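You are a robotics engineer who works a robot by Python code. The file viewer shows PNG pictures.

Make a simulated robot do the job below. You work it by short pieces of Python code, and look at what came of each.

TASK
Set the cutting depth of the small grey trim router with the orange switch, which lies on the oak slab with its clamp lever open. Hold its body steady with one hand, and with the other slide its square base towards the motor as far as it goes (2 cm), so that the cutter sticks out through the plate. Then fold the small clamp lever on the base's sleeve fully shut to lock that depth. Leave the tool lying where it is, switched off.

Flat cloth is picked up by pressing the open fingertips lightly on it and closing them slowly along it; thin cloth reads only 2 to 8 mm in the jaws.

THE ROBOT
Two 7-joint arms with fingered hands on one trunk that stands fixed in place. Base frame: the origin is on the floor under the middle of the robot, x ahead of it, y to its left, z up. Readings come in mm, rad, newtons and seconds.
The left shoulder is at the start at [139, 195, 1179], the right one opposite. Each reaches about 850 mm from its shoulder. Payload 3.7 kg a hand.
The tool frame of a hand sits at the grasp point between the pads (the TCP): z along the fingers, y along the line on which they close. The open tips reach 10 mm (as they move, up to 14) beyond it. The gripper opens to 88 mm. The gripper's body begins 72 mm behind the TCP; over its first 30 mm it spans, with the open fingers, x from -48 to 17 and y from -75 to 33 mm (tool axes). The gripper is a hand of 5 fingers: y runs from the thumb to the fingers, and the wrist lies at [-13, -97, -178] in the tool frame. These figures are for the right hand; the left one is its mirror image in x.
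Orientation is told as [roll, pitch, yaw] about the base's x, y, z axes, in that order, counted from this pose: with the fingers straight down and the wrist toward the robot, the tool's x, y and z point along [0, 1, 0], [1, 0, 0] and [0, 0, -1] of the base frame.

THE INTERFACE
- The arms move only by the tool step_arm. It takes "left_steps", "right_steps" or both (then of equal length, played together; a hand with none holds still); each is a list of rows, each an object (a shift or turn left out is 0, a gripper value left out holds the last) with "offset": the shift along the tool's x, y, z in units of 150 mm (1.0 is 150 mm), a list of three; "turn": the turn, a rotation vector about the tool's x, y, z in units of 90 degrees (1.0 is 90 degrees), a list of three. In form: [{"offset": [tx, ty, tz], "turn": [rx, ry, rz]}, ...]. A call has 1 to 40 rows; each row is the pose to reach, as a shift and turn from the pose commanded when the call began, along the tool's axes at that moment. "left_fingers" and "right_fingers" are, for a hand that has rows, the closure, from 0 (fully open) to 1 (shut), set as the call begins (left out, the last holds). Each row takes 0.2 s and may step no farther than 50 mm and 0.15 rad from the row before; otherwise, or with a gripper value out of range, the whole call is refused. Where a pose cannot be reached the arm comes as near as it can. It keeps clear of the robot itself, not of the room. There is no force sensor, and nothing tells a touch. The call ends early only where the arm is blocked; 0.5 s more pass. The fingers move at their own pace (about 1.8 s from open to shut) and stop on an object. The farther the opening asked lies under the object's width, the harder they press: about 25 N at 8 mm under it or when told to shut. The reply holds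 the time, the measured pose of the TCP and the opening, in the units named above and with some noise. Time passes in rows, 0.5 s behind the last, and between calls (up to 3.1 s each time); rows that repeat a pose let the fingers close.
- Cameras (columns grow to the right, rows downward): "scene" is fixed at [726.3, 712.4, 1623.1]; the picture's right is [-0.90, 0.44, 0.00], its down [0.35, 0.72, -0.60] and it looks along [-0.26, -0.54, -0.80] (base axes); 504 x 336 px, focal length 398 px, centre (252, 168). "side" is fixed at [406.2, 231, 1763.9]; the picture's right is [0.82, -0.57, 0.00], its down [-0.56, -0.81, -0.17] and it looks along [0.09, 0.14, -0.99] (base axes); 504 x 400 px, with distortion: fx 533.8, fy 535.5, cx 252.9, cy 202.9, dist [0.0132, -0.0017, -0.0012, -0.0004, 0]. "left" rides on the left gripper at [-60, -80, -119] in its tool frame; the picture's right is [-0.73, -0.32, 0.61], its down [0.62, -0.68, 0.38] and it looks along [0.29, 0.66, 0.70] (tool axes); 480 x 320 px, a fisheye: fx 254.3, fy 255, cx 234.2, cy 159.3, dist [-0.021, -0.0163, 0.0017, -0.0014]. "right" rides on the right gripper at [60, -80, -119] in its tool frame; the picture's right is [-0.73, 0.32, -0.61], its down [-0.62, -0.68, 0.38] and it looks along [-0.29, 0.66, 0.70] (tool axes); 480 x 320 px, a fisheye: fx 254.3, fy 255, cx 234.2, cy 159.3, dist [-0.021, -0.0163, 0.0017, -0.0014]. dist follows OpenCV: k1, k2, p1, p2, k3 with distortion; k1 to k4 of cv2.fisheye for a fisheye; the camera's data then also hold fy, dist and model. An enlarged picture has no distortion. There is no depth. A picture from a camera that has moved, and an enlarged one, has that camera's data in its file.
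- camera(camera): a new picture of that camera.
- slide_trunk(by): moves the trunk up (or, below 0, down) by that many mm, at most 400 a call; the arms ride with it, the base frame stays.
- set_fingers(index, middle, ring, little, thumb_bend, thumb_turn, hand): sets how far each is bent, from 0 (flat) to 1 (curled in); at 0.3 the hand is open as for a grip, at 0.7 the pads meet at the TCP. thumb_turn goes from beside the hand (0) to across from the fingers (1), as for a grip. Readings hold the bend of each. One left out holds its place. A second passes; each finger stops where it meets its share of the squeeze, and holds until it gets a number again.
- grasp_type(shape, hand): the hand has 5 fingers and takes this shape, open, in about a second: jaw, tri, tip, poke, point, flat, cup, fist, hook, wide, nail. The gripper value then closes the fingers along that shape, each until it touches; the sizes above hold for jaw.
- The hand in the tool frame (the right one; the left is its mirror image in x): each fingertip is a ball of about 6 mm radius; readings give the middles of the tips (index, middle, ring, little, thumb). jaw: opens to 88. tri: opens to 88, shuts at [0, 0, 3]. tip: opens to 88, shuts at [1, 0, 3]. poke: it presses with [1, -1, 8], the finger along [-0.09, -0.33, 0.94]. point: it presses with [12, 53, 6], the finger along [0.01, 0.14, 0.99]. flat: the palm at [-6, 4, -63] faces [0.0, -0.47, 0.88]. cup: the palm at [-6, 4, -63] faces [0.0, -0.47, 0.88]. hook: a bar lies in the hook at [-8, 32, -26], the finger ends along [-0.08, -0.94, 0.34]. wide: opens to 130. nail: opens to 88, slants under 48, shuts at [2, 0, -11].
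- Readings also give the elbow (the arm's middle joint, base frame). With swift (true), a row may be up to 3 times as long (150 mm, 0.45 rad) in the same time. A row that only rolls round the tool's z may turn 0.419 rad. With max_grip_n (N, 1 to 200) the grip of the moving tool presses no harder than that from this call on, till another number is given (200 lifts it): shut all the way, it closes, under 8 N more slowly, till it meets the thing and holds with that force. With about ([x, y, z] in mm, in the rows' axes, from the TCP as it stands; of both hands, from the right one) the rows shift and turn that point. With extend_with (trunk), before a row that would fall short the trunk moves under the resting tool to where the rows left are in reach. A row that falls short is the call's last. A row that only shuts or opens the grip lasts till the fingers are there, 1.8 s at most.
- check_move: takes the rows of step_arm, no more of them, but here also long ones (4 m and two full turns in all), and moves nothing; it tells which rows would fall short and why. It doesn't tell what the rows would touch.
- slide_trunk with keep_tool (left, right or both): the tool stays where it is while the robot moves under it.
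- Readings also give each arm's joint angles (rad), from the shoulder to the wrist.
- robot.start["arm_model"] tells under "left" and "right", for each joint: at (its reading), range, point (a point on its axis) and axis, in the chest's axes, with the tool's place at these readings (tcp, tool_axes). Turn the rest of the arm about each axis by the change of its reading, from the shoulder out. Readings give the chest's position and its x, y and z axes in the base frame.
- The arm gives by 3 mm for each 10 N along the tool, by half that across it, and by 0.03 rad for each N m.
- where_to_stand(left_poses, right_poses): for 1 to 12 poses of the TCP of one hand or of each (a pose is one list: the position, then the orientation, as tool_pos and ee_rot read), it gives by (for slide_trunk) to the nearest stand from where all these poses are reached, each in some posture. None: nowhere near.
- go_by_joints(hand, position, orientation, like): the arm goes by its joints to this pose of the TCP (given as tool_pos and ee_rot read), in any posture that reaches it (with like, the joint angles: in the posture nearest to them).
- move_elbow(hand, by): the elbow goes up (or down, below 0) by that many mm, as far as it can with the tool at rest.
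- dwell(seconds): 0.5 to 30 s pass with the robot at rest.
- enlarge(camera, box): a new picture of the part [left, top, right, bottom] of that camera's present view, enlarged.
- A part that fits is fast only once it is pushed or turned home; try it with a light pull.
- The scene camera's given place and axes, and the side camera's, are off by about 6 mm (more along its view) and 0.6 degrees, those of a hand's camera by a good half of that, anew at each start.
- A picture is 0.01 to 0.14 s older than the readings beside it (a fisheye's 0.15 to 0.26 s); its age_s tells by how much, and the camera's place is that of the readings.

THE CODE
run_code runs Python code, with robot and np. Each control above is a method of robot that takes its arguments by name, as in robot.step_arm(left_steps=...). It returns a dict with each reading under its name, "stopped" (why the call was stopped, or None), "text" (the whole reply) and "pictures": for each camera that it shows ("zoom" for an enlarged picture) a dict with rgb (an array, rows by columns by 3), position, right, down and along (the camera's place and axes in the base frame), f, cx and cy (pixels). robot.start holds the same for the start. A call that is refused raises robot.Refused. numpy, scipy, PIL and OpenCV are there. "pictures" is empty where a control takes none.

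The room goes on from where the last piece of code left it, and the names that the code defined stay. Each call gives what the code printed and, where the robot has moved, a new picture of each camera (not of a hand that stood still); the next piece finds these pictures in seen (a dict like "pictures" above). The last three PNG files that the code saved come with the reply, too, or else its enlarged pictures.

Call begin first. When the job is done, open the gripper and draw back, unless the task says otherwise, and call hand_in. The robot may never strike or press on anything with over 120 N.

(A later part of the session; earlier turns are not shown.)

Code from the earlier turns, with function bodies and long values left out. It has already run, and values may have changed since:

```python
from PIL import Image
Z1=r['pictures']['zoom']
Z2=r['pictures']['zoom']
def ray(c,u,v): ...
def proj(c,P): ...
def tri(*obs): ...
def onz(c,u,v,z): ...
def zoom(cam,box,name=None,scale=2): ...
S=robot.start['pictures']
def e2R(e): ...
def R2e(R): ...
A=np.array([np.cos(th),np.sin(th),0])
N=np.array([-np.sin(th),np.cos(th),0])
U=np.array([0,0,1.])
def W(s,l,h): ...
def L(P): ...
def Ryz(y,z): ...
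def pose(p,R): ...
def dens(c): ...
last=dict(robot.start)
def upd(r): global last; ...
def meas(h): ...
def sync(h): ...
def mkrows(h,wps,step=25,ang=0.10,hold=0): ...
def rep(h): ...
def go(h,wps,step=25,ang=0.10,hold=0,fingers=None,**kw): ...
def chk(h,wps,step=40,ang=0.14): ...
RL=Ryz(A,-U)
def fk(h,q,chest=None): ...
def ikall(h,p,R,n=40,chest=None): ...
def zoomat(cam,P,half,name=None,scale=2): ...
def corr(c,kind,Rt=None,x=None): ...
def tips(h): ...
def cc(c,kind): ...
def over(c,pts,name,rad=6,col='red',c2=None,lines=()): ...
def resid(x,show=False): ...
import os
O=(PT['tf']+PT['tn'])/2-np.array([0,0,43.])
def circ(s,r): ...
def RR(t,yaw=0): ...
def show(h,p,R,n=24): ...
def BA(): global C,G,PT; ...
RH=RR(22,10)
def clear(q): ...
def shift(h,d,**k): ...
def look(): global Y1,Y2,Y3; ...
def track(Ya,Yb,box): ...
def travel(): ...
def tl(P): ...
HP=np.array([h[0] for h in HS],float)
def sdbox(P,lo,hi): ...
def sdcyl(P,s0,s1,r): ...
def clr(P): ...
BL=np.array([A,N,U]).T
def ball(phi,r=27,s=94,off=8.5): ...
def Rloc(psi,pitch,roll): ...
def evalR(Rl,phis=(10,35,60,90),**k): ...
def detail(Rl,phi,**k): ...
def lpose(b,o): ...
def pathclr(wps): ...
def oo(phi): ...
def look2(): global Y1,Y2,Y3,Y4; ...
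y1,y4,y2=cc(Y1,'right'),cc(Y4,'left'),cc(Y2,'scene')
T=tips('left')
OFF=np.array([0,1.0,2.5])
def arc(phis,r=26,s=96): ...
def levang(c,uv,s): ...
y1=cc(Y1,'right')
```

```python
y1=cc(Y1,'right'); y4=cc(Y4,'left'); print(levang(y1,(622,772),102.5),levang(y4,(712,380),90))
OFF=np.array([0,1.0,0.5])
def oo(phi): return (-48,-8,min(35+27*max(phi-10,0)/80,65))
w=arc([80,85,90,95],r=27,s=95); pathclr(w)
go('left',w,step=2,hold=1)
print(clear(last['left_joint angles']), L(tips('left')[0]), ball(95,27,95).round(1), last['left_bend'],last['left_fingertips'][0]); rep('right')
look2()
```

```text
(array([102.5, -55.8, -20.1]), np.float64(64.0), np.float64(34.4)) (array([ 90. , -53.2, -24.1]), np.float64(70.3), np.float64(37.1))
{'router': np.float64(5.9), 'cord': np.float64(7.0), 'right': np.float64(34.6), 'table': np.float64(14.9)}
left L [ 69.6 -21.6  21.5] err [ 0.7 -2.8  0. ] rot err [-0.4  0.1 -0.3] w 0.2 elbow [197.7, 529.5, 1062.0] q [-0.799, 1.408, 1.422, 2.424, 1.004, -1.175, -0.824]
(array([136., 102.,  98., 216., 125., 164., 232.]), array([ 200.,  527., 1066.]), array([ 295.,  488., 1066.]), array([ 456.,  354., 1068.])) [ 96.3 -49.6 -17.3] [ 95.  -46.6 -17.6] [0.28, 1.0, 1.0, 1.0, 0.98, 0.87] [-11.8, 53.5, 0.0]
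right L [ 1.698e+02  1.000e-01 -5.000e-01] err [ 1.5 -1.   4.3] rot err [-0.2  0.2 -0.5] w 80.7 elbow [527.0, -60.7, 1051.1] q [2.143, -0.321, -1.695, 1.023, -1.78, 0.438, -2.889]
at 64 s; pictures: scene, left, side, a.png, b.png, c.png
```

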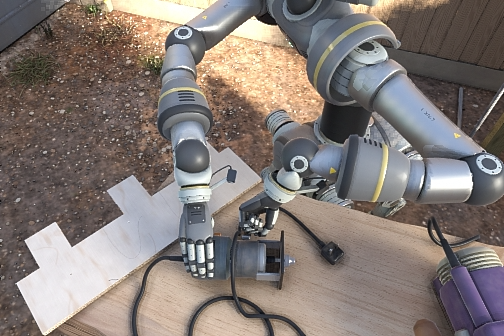

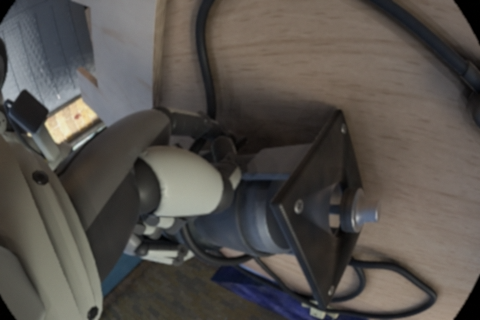

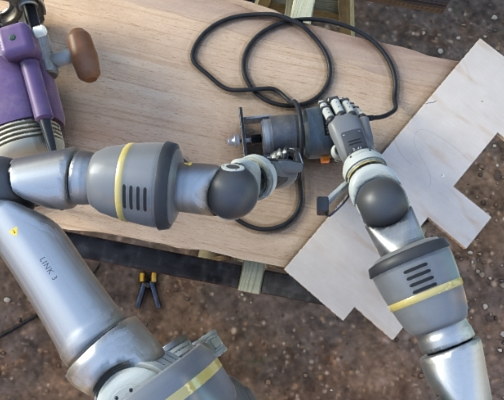

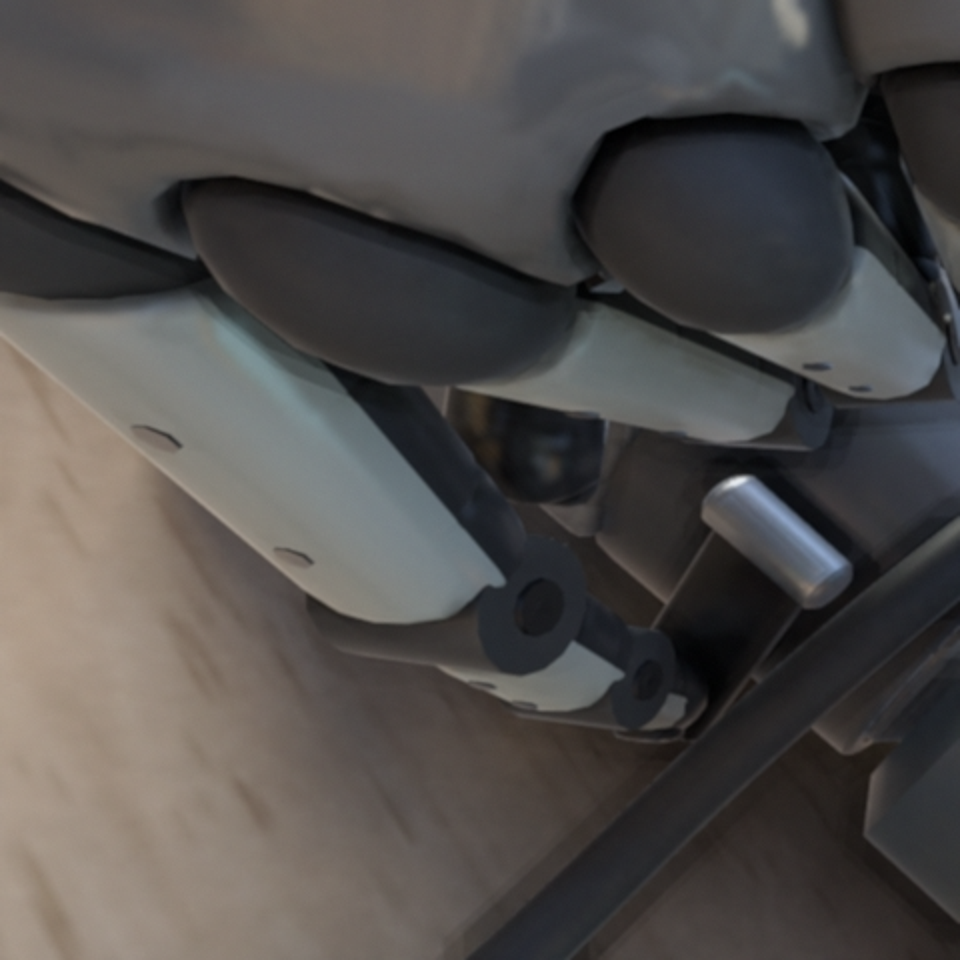

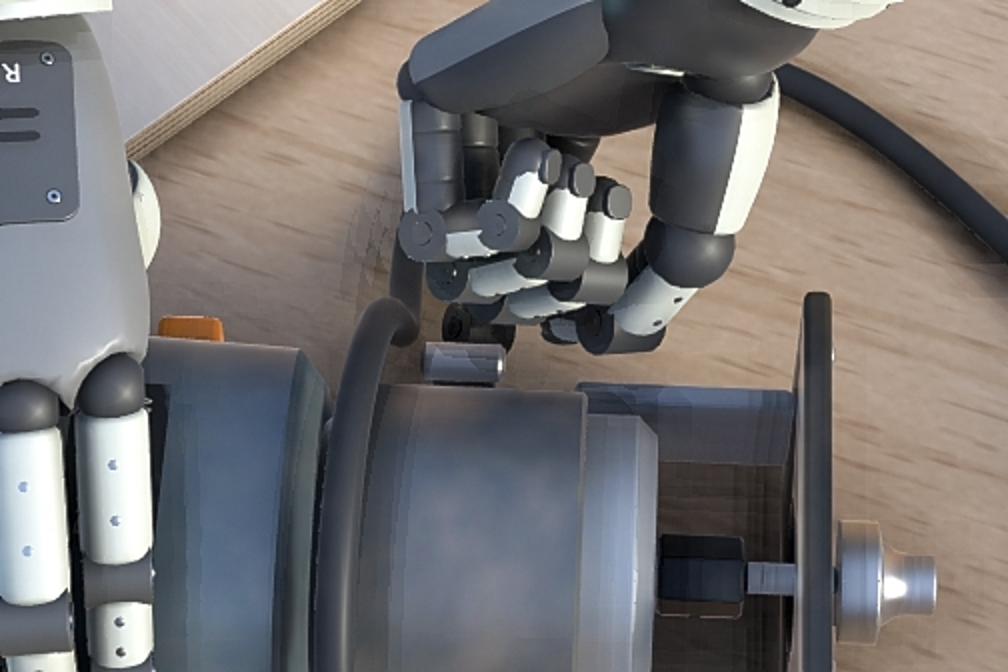

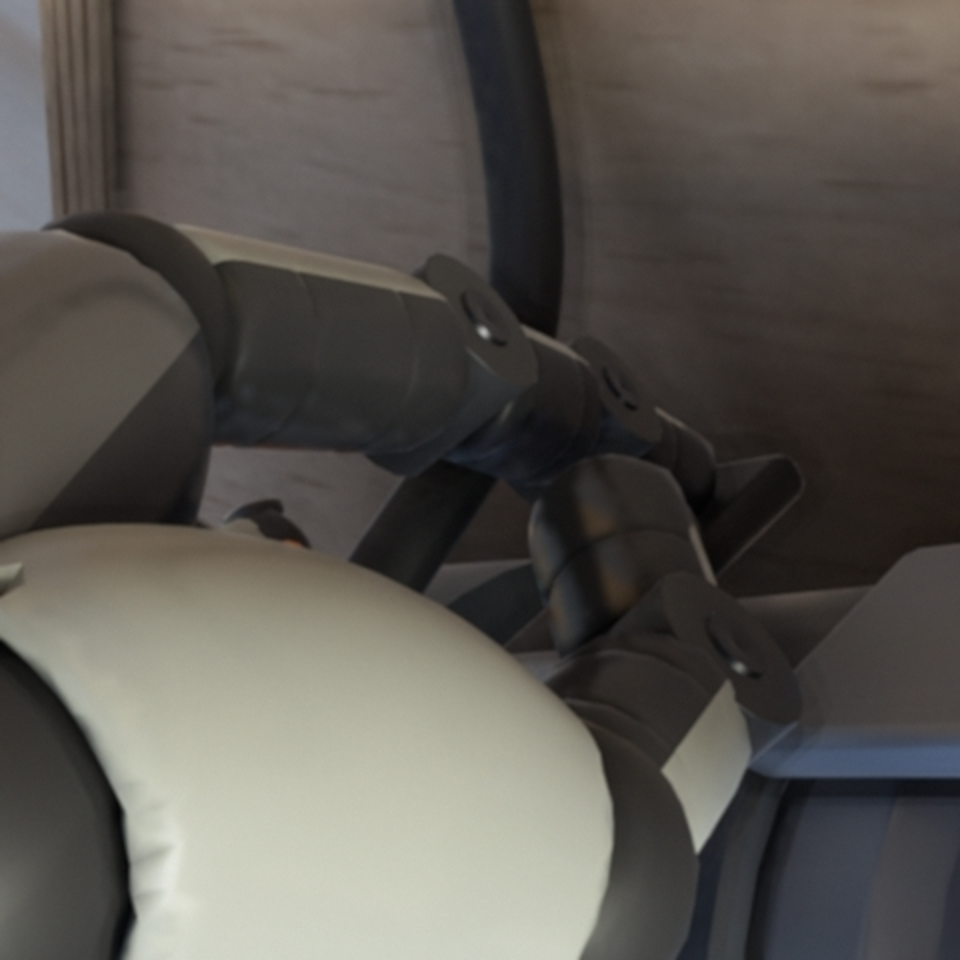

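```python
y4=cc(Y4,'left'); print(levang(y4,(792,472),90))
Yp=Y1
shift('left',N*3,step=1,hold=1)
print(L(tips('left')[0]), last['left_bend'],last['left_fingertips'][0]); rep('right')
P=(meas('left')[0]+HP@meas('left')[1].T-O)@BL; d=clr(P); d['router'][5]=99; print({k:(v.min().round(1),v.argmin()) for k,v in d.items()})
look2()
print('hinge',track(Yp,Y1,(700,465,860,615)))
```

```text
(array([ 90. , -39.2, -26.4]), np.float64(92.3), np.float64(37.2))
left L [ 71.3 -20.3  22.1] err [ 2.4 -4.5  0.6] rot err [-0.1  0.4 -0.2] w 0.2 elbow [199.5, 527.6, 1063.3] q [-0.799, 1.412, 1.422, 2.419, 1.005, -1.182, -0.827]
[ 98.2 -48.8 -17. ] [0.28, 1.0, 1.0, 1.0, 0.98, 0.87] [-11.6, 54.1, -0.4]
right L [ 1.698e+02  1.000e-01 -5.000e-01] err [ 1.5 -1.   4.3] rot err [-0.   0.2 -0.4] w 80.7 elbow [527.0, -60.7, 1051.1] q [2.143, -0.321, -1.695, 1.021, -1.78, 0.438, -2.89]
{'router': (np.float64(7.7), np.int64(11)), 'cord': (np.float64(4.9), np.int64(4)), 'right': (np.float64(32.0), np.int64(22)), 'table': (np.float64(15.4), np.int64(5))}
hinge (array([0, 0]), 1.0)
at 65 s; pictures: scene, side, a.png, b.png, c.png
```

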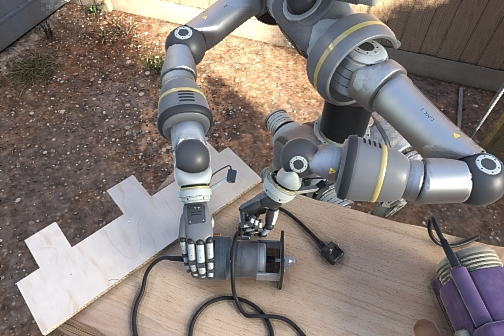

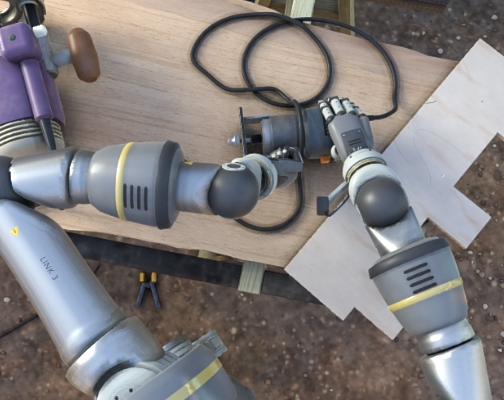

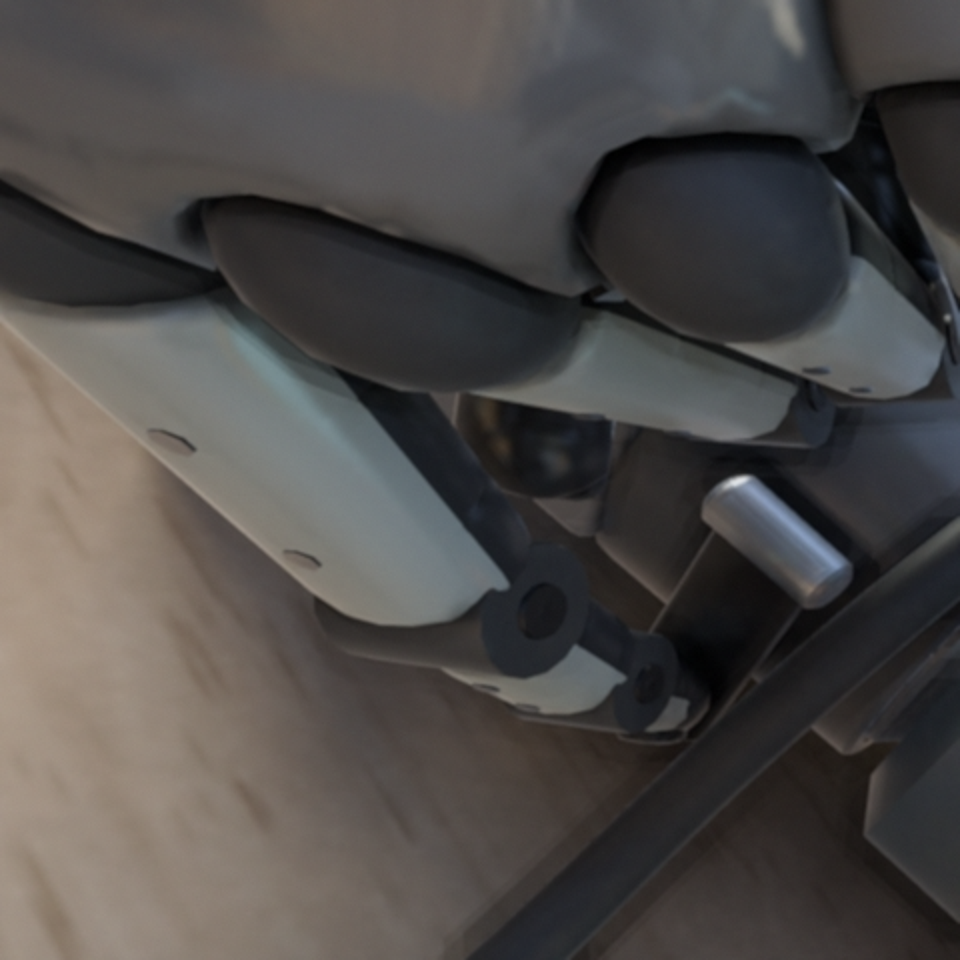

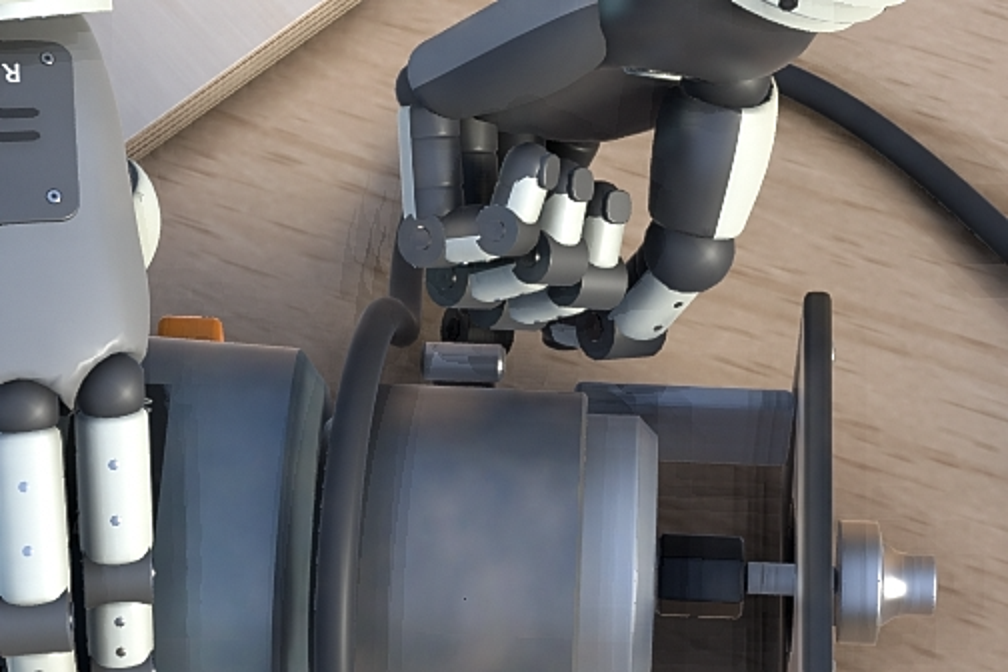

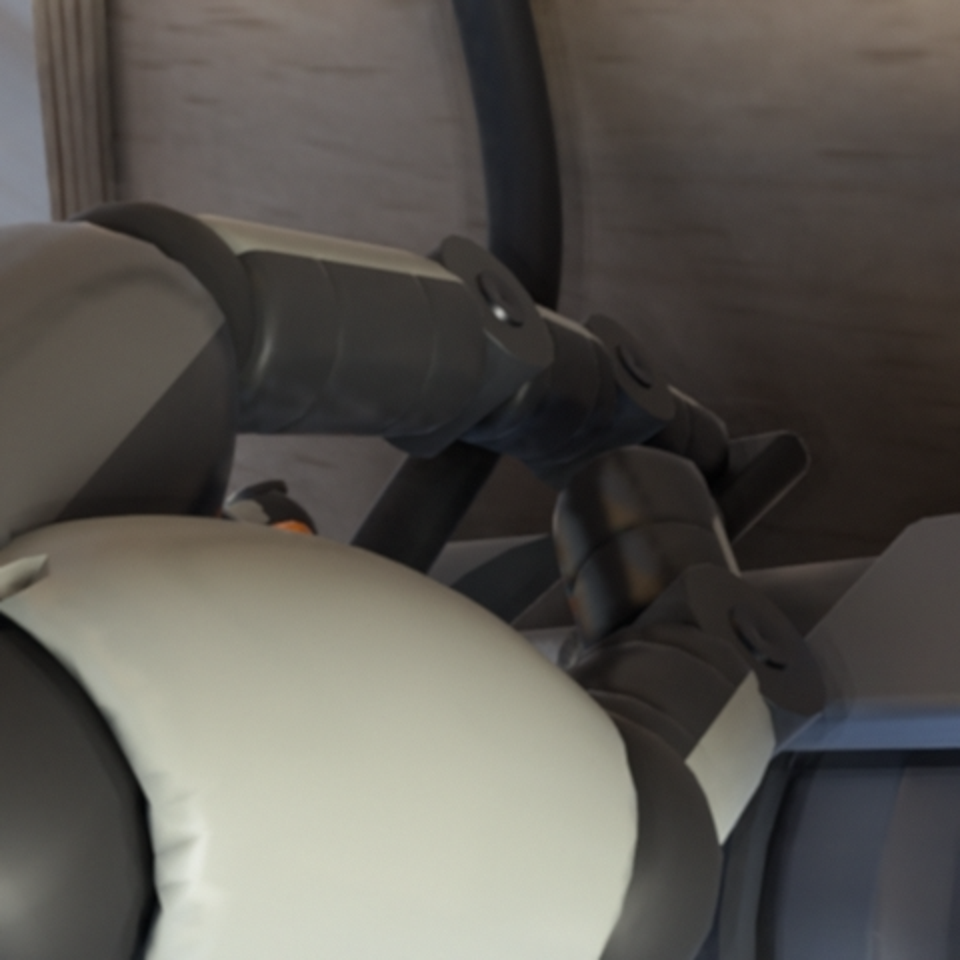

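```python
shift('left',N*4-A*1.0,step=1,hold=2)
print(L(tips('left')[0]), last['left_bend'],last['left_fingertips'][0]); rep('right')
P=(meas('left')[0]+HP@meas('left')[1].T-O)@BL; d=clr(P); d['router'][5]=99; print({k:(v.min().round(1),v.argmin()) for k,v in d.items()})
look2()
print('hinge',track(Yp,Y1,(700,465,860,615)))
```

```text
left L [ 70.5 -18.7  20.2] err [ 2.6 -6.9 -1.3] rot err [-0.6  0.6 -0.5] w 0.2 elbow [200.7, 529.2, 1062.9] q [-0.796, 1.405, 1.421, 2.409, 1.025, -1.169, -0.848]
[ 98.2 -48.6 -19.3] [0.27, 1.0, 1.0, 1.0, 0.98, 0.87] [-11.6, 55.5, -0.7]
right L [169.7   0.2  -0.4] err [ 1.4 -0.9  4.4] rot err [-0.3  0.3 -0.5] w 80.7 elbow [529.7, -59.2, 1051.1] q [2.142, -0.323, -1.696, 1.019, -1.78, 0.438, -2.889]
{'router': (np.float64(5.4), np.int64(11)), 'cord': (np.float64(5.9), np.int64(4)), 'right': (np.float64(34.4), np.int64(22)), 'table': (np.float64(13.8), np.int64(5))}
hinge (array([ 1, -1]), 1.0)
at 67 s; pictures: scene, side, a.png, b.png, c.png
```

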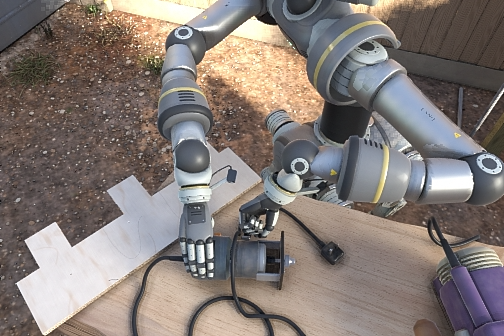

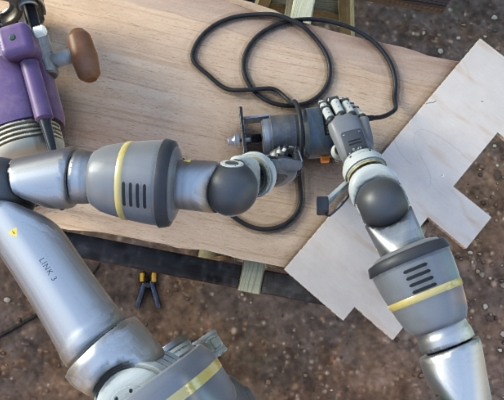

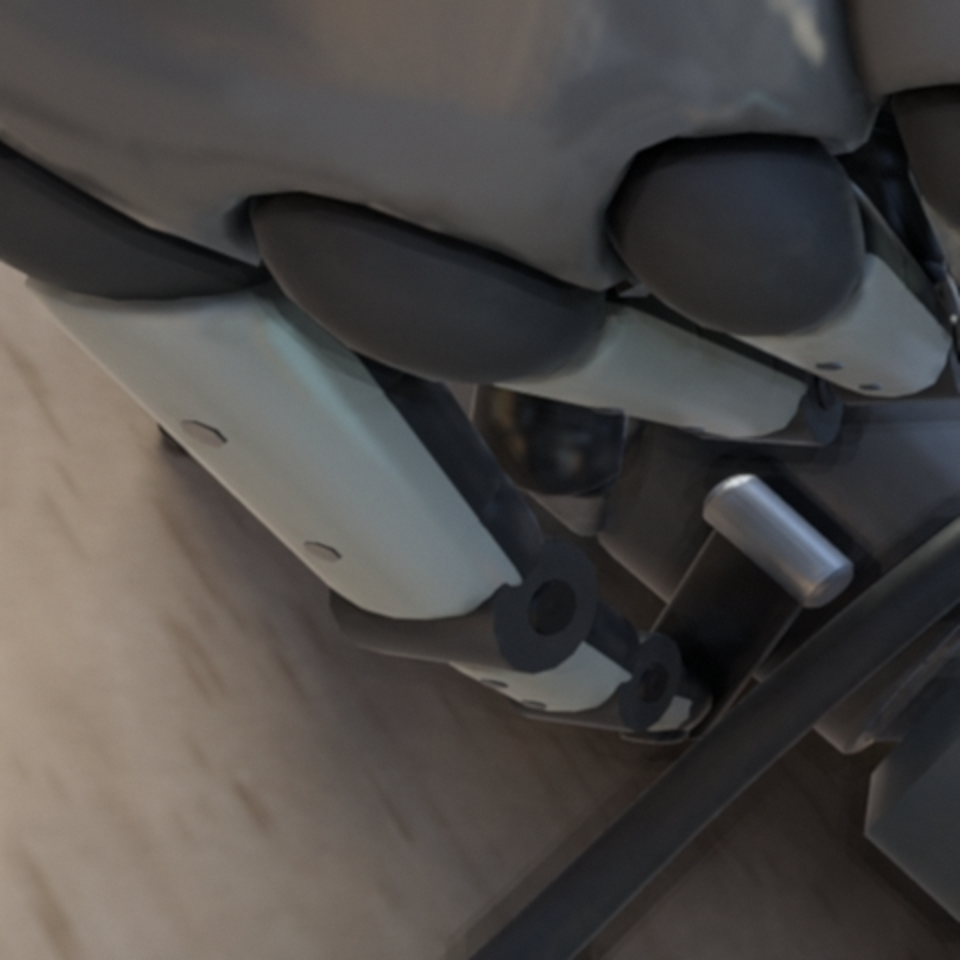

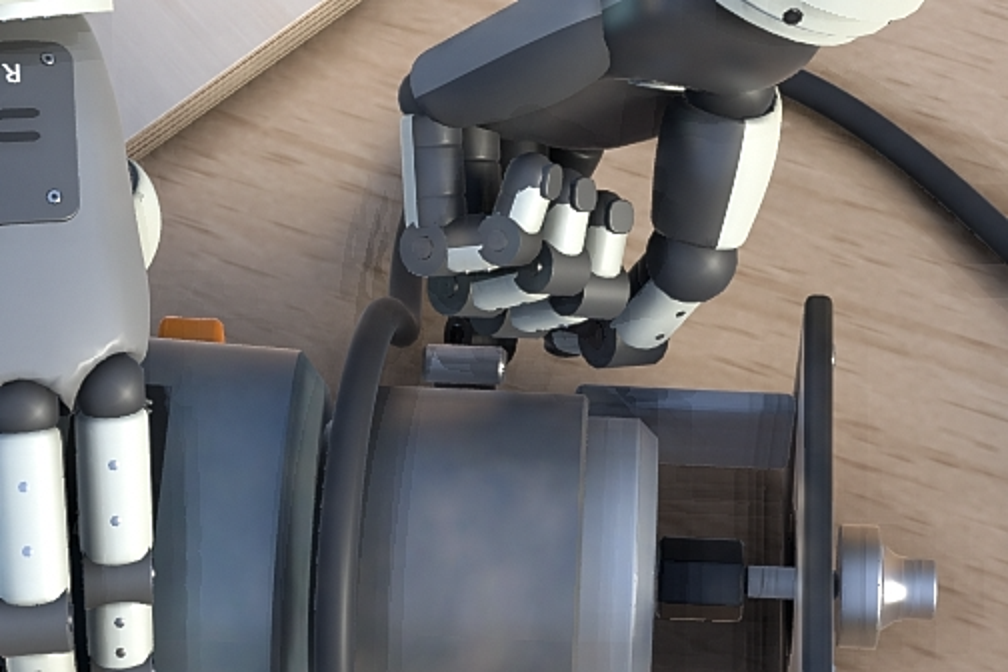

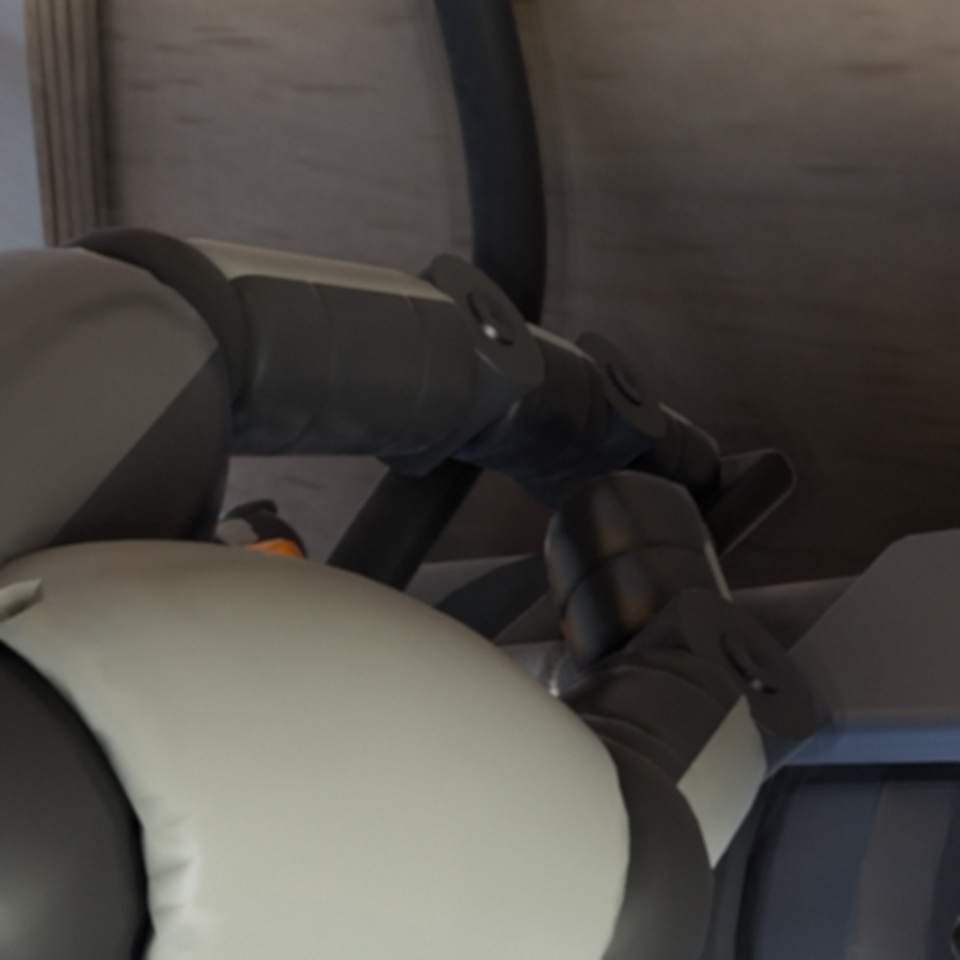

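```python
shift('left',-N*14,step=3,hold=1)
w=[lpose(np.array([92,-66,-10.]),(-48,-8,55)),lpose(np.array([88,-72,30.]),(-48,-8,40)),lpose(np.array([70,-66,100.]),(-48,-8,35))]
pathclr(w)
go('left',w,step=10,ang=.06)
print(clear(last['left_joint angles'])); rep('right')
look2()
```

```text
left L [ 68.6 -27.7  20.1] err [ 0.7 -1.9 -1.4] rot err [0.  0.2 0.1] w 80.5 elbow [202.6, 527.3, 1066.4] q [-0.794, 1.414, 1.41, 2.447, 0.983, -1.197, -0.794]
{'router': np.float64(11.9), 'cord': np.float64(8.3), 'right': np.float64(29.7), 'table': np.float64(14.9)}
left L [ 43.5 -26.5 119.6] err [-0.4 -2.6 -1.4] rot err [ 0. -0. -0.] w 80.5 elbow [204.1, 527.1, 1069.8] q [-0.538, 1.424, 1.62, 2.105, 1.817, -1.491, -1.061]
(array([141., 116., 123., 210., 134., 178., 231.]), array([ 205.,  528., 1068.]), array([ 297.,  519., 1113.]), array([ 472.,  440., 1196.]))
right L [170.1  -0.   -0.6] err [ 1.8 -1.1  4.2] rot err [-0.3  0.3 -0.6] w 80.6 elbow [531.6, -62.3, 1049.1] q [2.145, -0.321, -1.696, 1.025, -1.785, 0.44, -2.878]
at 72 s; pictures: scene, left, side, a.png, b.png, c.png
```

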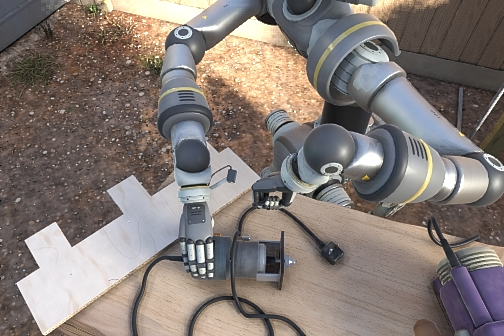

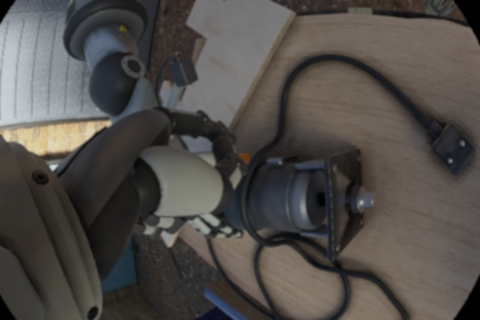

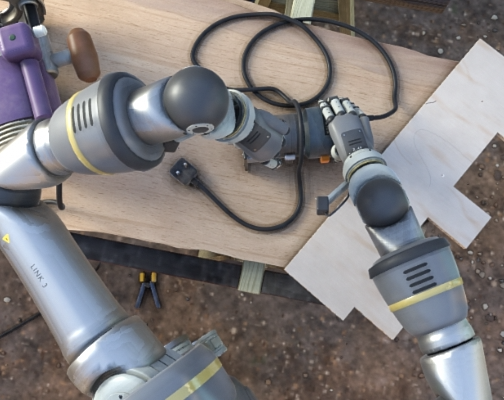

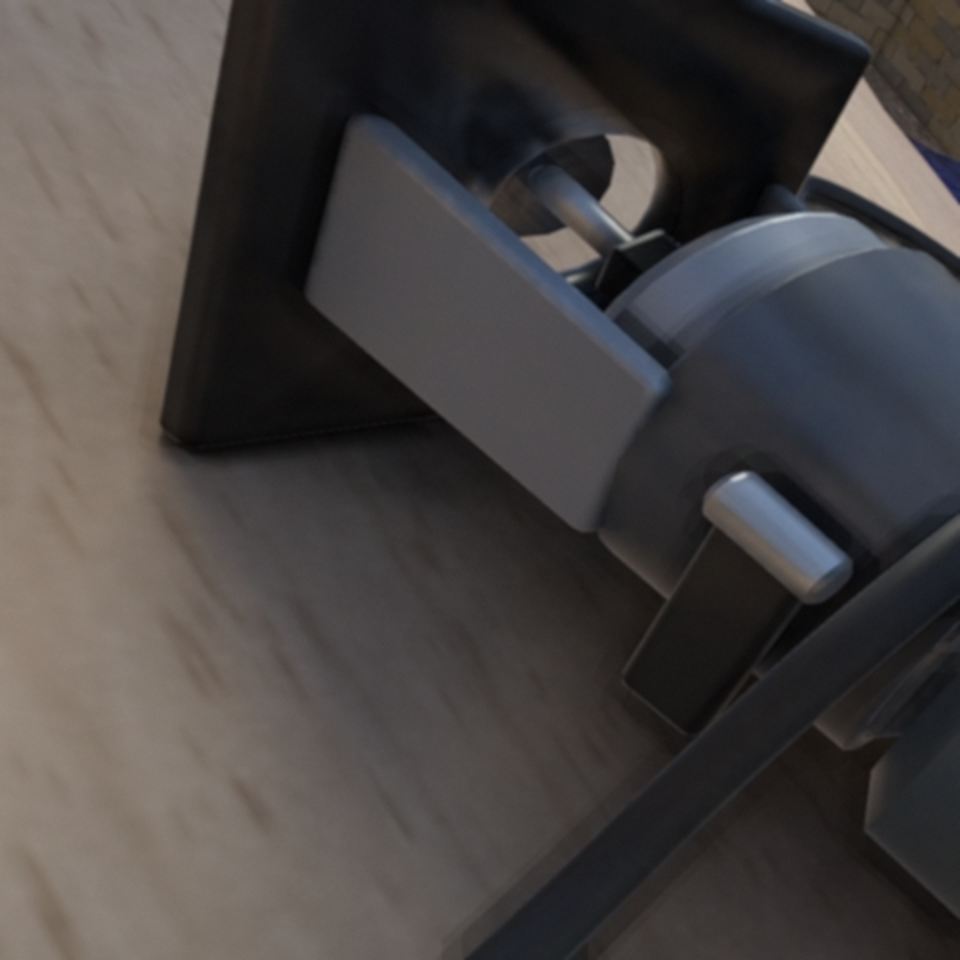

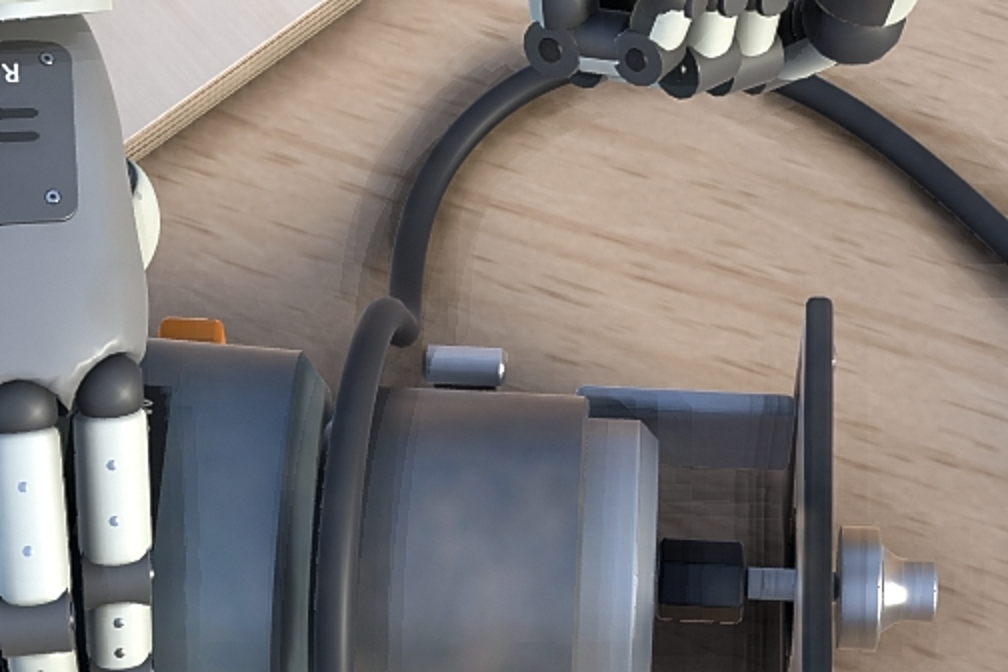

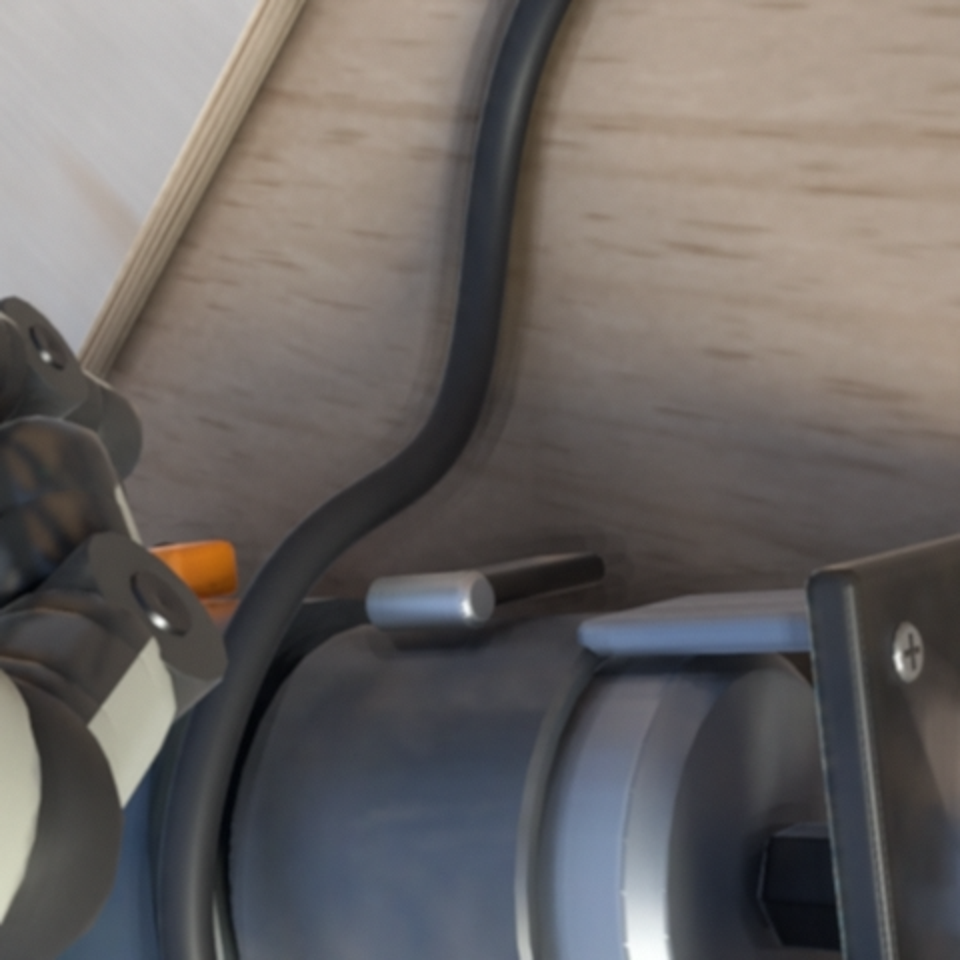

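```python
y1,y4=cc(Y1,'right'),cc(Y4,'left')
t=L(tri((y1,627,680),(y4,603,566))[0]); hgp=L(tri((y1,724,490),(y4,484,598))[0]); print(t,hgp,np.degrees(np.arctan2(hgp[2]-t[2],hgp[1]-t[1])))
print(levang(y4,(603,567),90),levang(y4,(484,598),87.5))
shift('right',U*2.5+A*1.5,step=1.5)
shift('right',np.zeros(3),fingers=0.0,hold=6)
print([L(t) for t in tips('right')])
shift('right',-RH[:,2]*100,step=10)
go('right',[(W(200,-110,190),RH)],step=20)
```

```text
[ 90.8 -40.2 -28.4] [ 87.6 -39.2   9.1] 88.47247455778707
(array([ 90. , -39.9, -26.6]), np.float64(91.2), np.float64(37.4)) (array([ 87.5, -39.4,   8.9]), np.float64(124.4), np.float64(2.3))
right L [ 1.709e+02 -4.000e-01 -1.000e-01] err [ 1.1 -1.5  2.2] rot err [-0.3  0.3 -0.7] w 80.7 elbow [531.6, -62.0, 1052.7] q [2.147, -0.318, -1.695, 1.028, -1.784, 0.443, -2.878]
right L [169.1  -0.   -1.8] err [-0.7 -1.1  0.5] rot err [-0.2 -0.1 -0.1] w 128.8 elbow [529.6, -62.6, 1047.1] q [2.142, -0.316, -1.698, 1.031, -1.787, 0.431, -2.887]
[array([153.3,  59.5,  36.1]), array([167.9,  62.5,  34.7]), array([180.5,  63.7,  39.4]), array([198.9,  55. ,  53.3]), array([181.3, -69.6, -15.8])]
right L [176.3 -35.5  90.5] err [0.  0.3 0.1] rot err [ 0.1 -0.  -0. ] w 128.8 elbow [545.2, -107.8, 1107.6] q [2.313, -0.173, -1.604, 1.265, -1.768, 0.555, -2.773]
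right L [ 198.5 -111.   189.1] err [-1.5 -1.  -0.9] rot err [ 0.1 -0.  -0. ] w 128.8 elbow [544.8, -185.5, 1159.2] q [2.461, 0.063, -1.48, 1.532, -1.655, 0.698, -2.749]
at 80 s; pictures: scene, right, side
```

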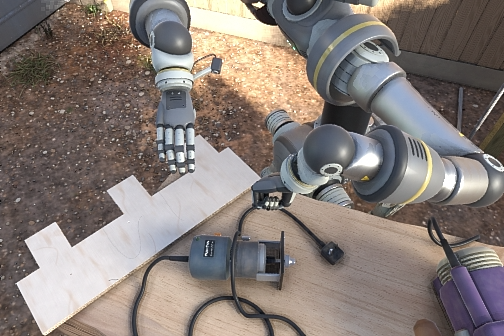

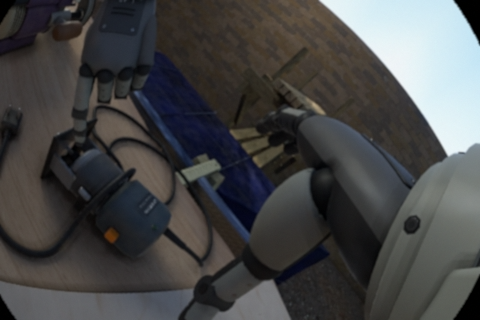

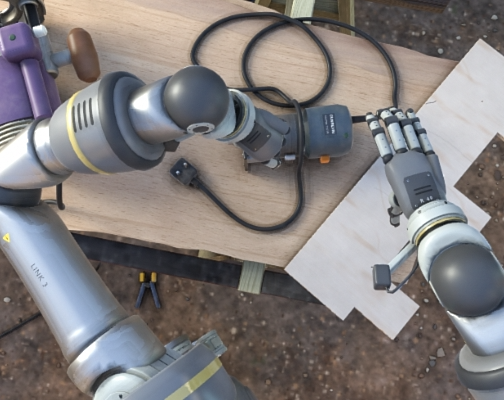

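```python
w=[(W(0,-10,200),RL),(W(-40,-10,230),RL)]
chk('left',w)
go('left',w,step=20,ang=.08)
r=robot.grasp_type(shape='jaw',hand='left'); upd(r)
r=robot.dwell(seconds=2); upd(r); print(clear(last['left_joint angles']),last['left_width'],last['right_width'])
E1=zoom('side',[210,80,370,200],'a.png',scale=1); E2=zoom('scene',[175,200,325,310],'b.png',scale=1)
Image.fromarray(np.vstack([np.hstack([Z1['rgb'],E1['rgb']]),np.hstack([Z2['rgb'],E2['rgb']])])).save('a.png')
for n,b in [('label',(345,115,392,185)),('switch',(338,242,376,276)),('led',(412,172,436,196)),('hinge',(190,246,230,268)),('post',(70,243,165,278))]: print(n,track(Z1,E1,b))
E3=zoom('right',[30,110,190,270],'b.png')
f1=robot.camera(camera='scene')['pictures']['scene']['rgb']
Image.fromarray(np.hstack([S['scene']['rgb'],f1])).save('c.png')
```

```text
10 every row is in reach
left fingertips at the last pose, as now bent (base frame): [[515.0, 434.0, 1114.0], [474.0, 479.0, 1162.0], [478.0, 492.0, 1167.0], [483.0, 500.0, 1170.0], [491.0, 444.0, 1136.0]]
left L [-37.2 -13.  226.5] err [ 2.8 -3.  -3.5] rot err [0.1 0.3 0.4] w 80.5 elbow [189.9, 527.2, 1062.5] q [-0.347, 1.381, 1.81, 1.866, 1.937, -1.775, -0.227]
(array([152., 132., 141., 215., 138., 198., 248.]), array([ 189.,  528., 1062.]), array([ 256.,  547., 1137.]), array([ 397.,  525., 1290.])) 87.2 128.8
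label (array([ 5, -2]), 0.96)
switch (array([ 5, -2]), 0.99)
led (array([ 5, -2]), 0.95)
hinge (array([42, -5]), 0.88)
post (array([42, -6]), 0.92)
at 87 s; pictures: scene, left, side, a.png, b.png, c.png
```

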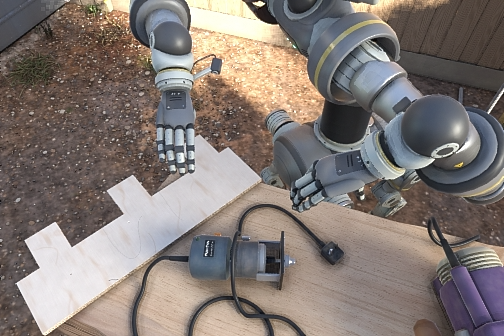

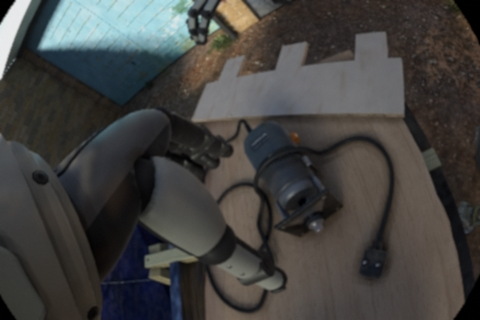

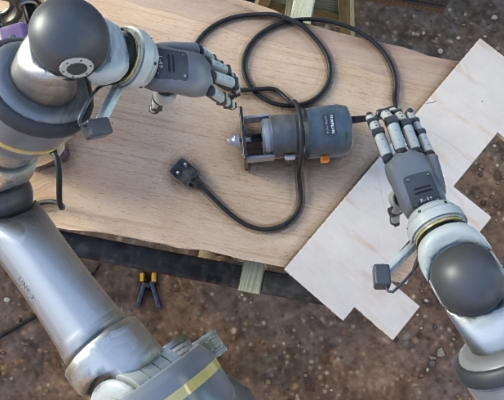

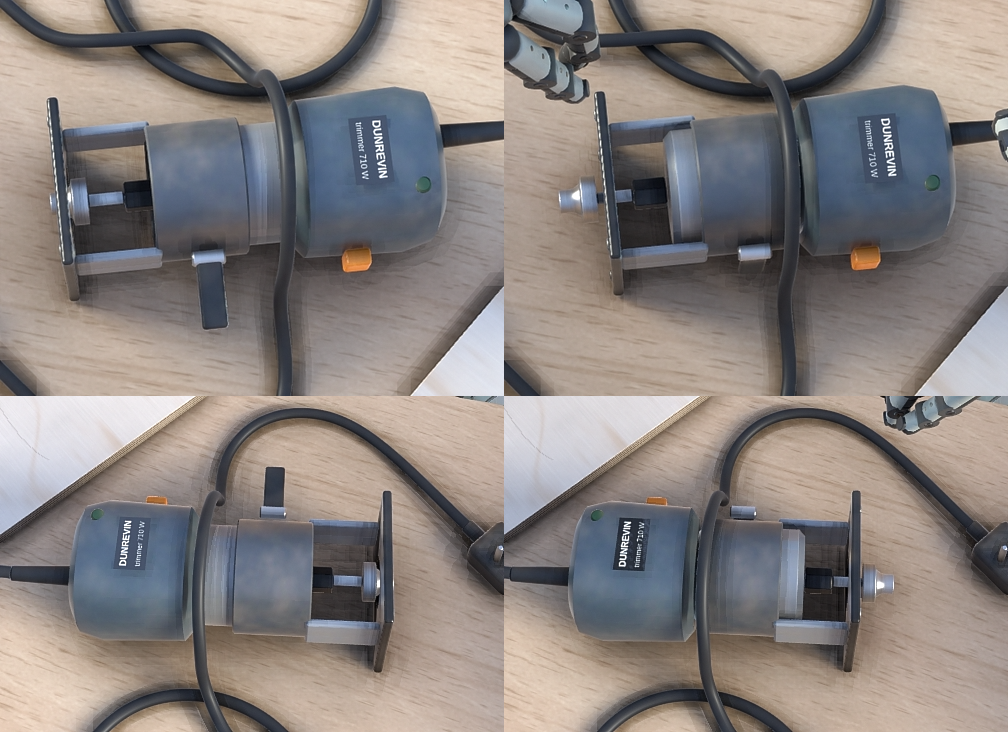

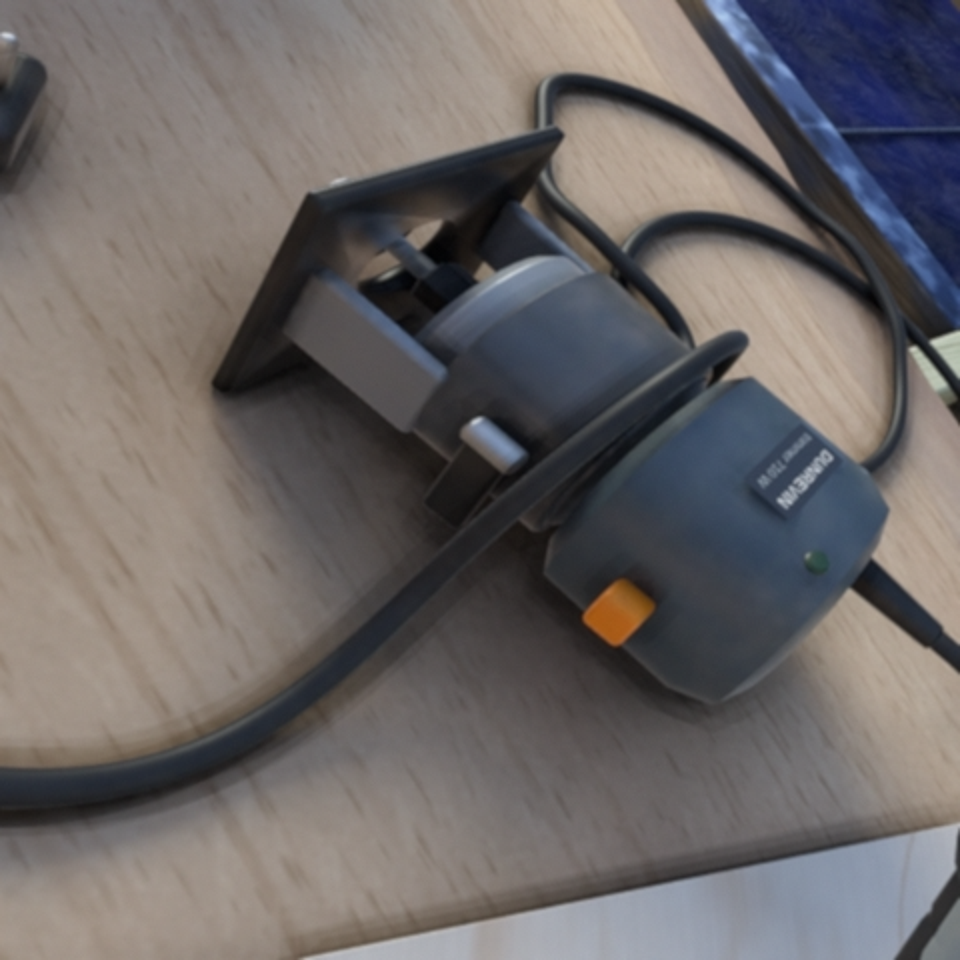

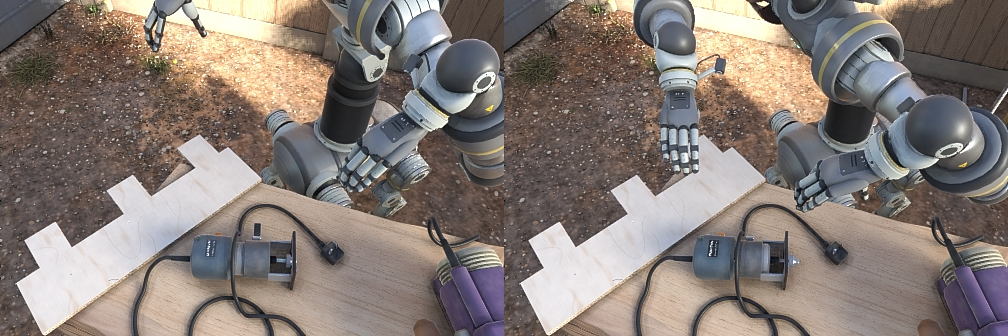

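Request:
hand_in()

```text
Handed in.
```

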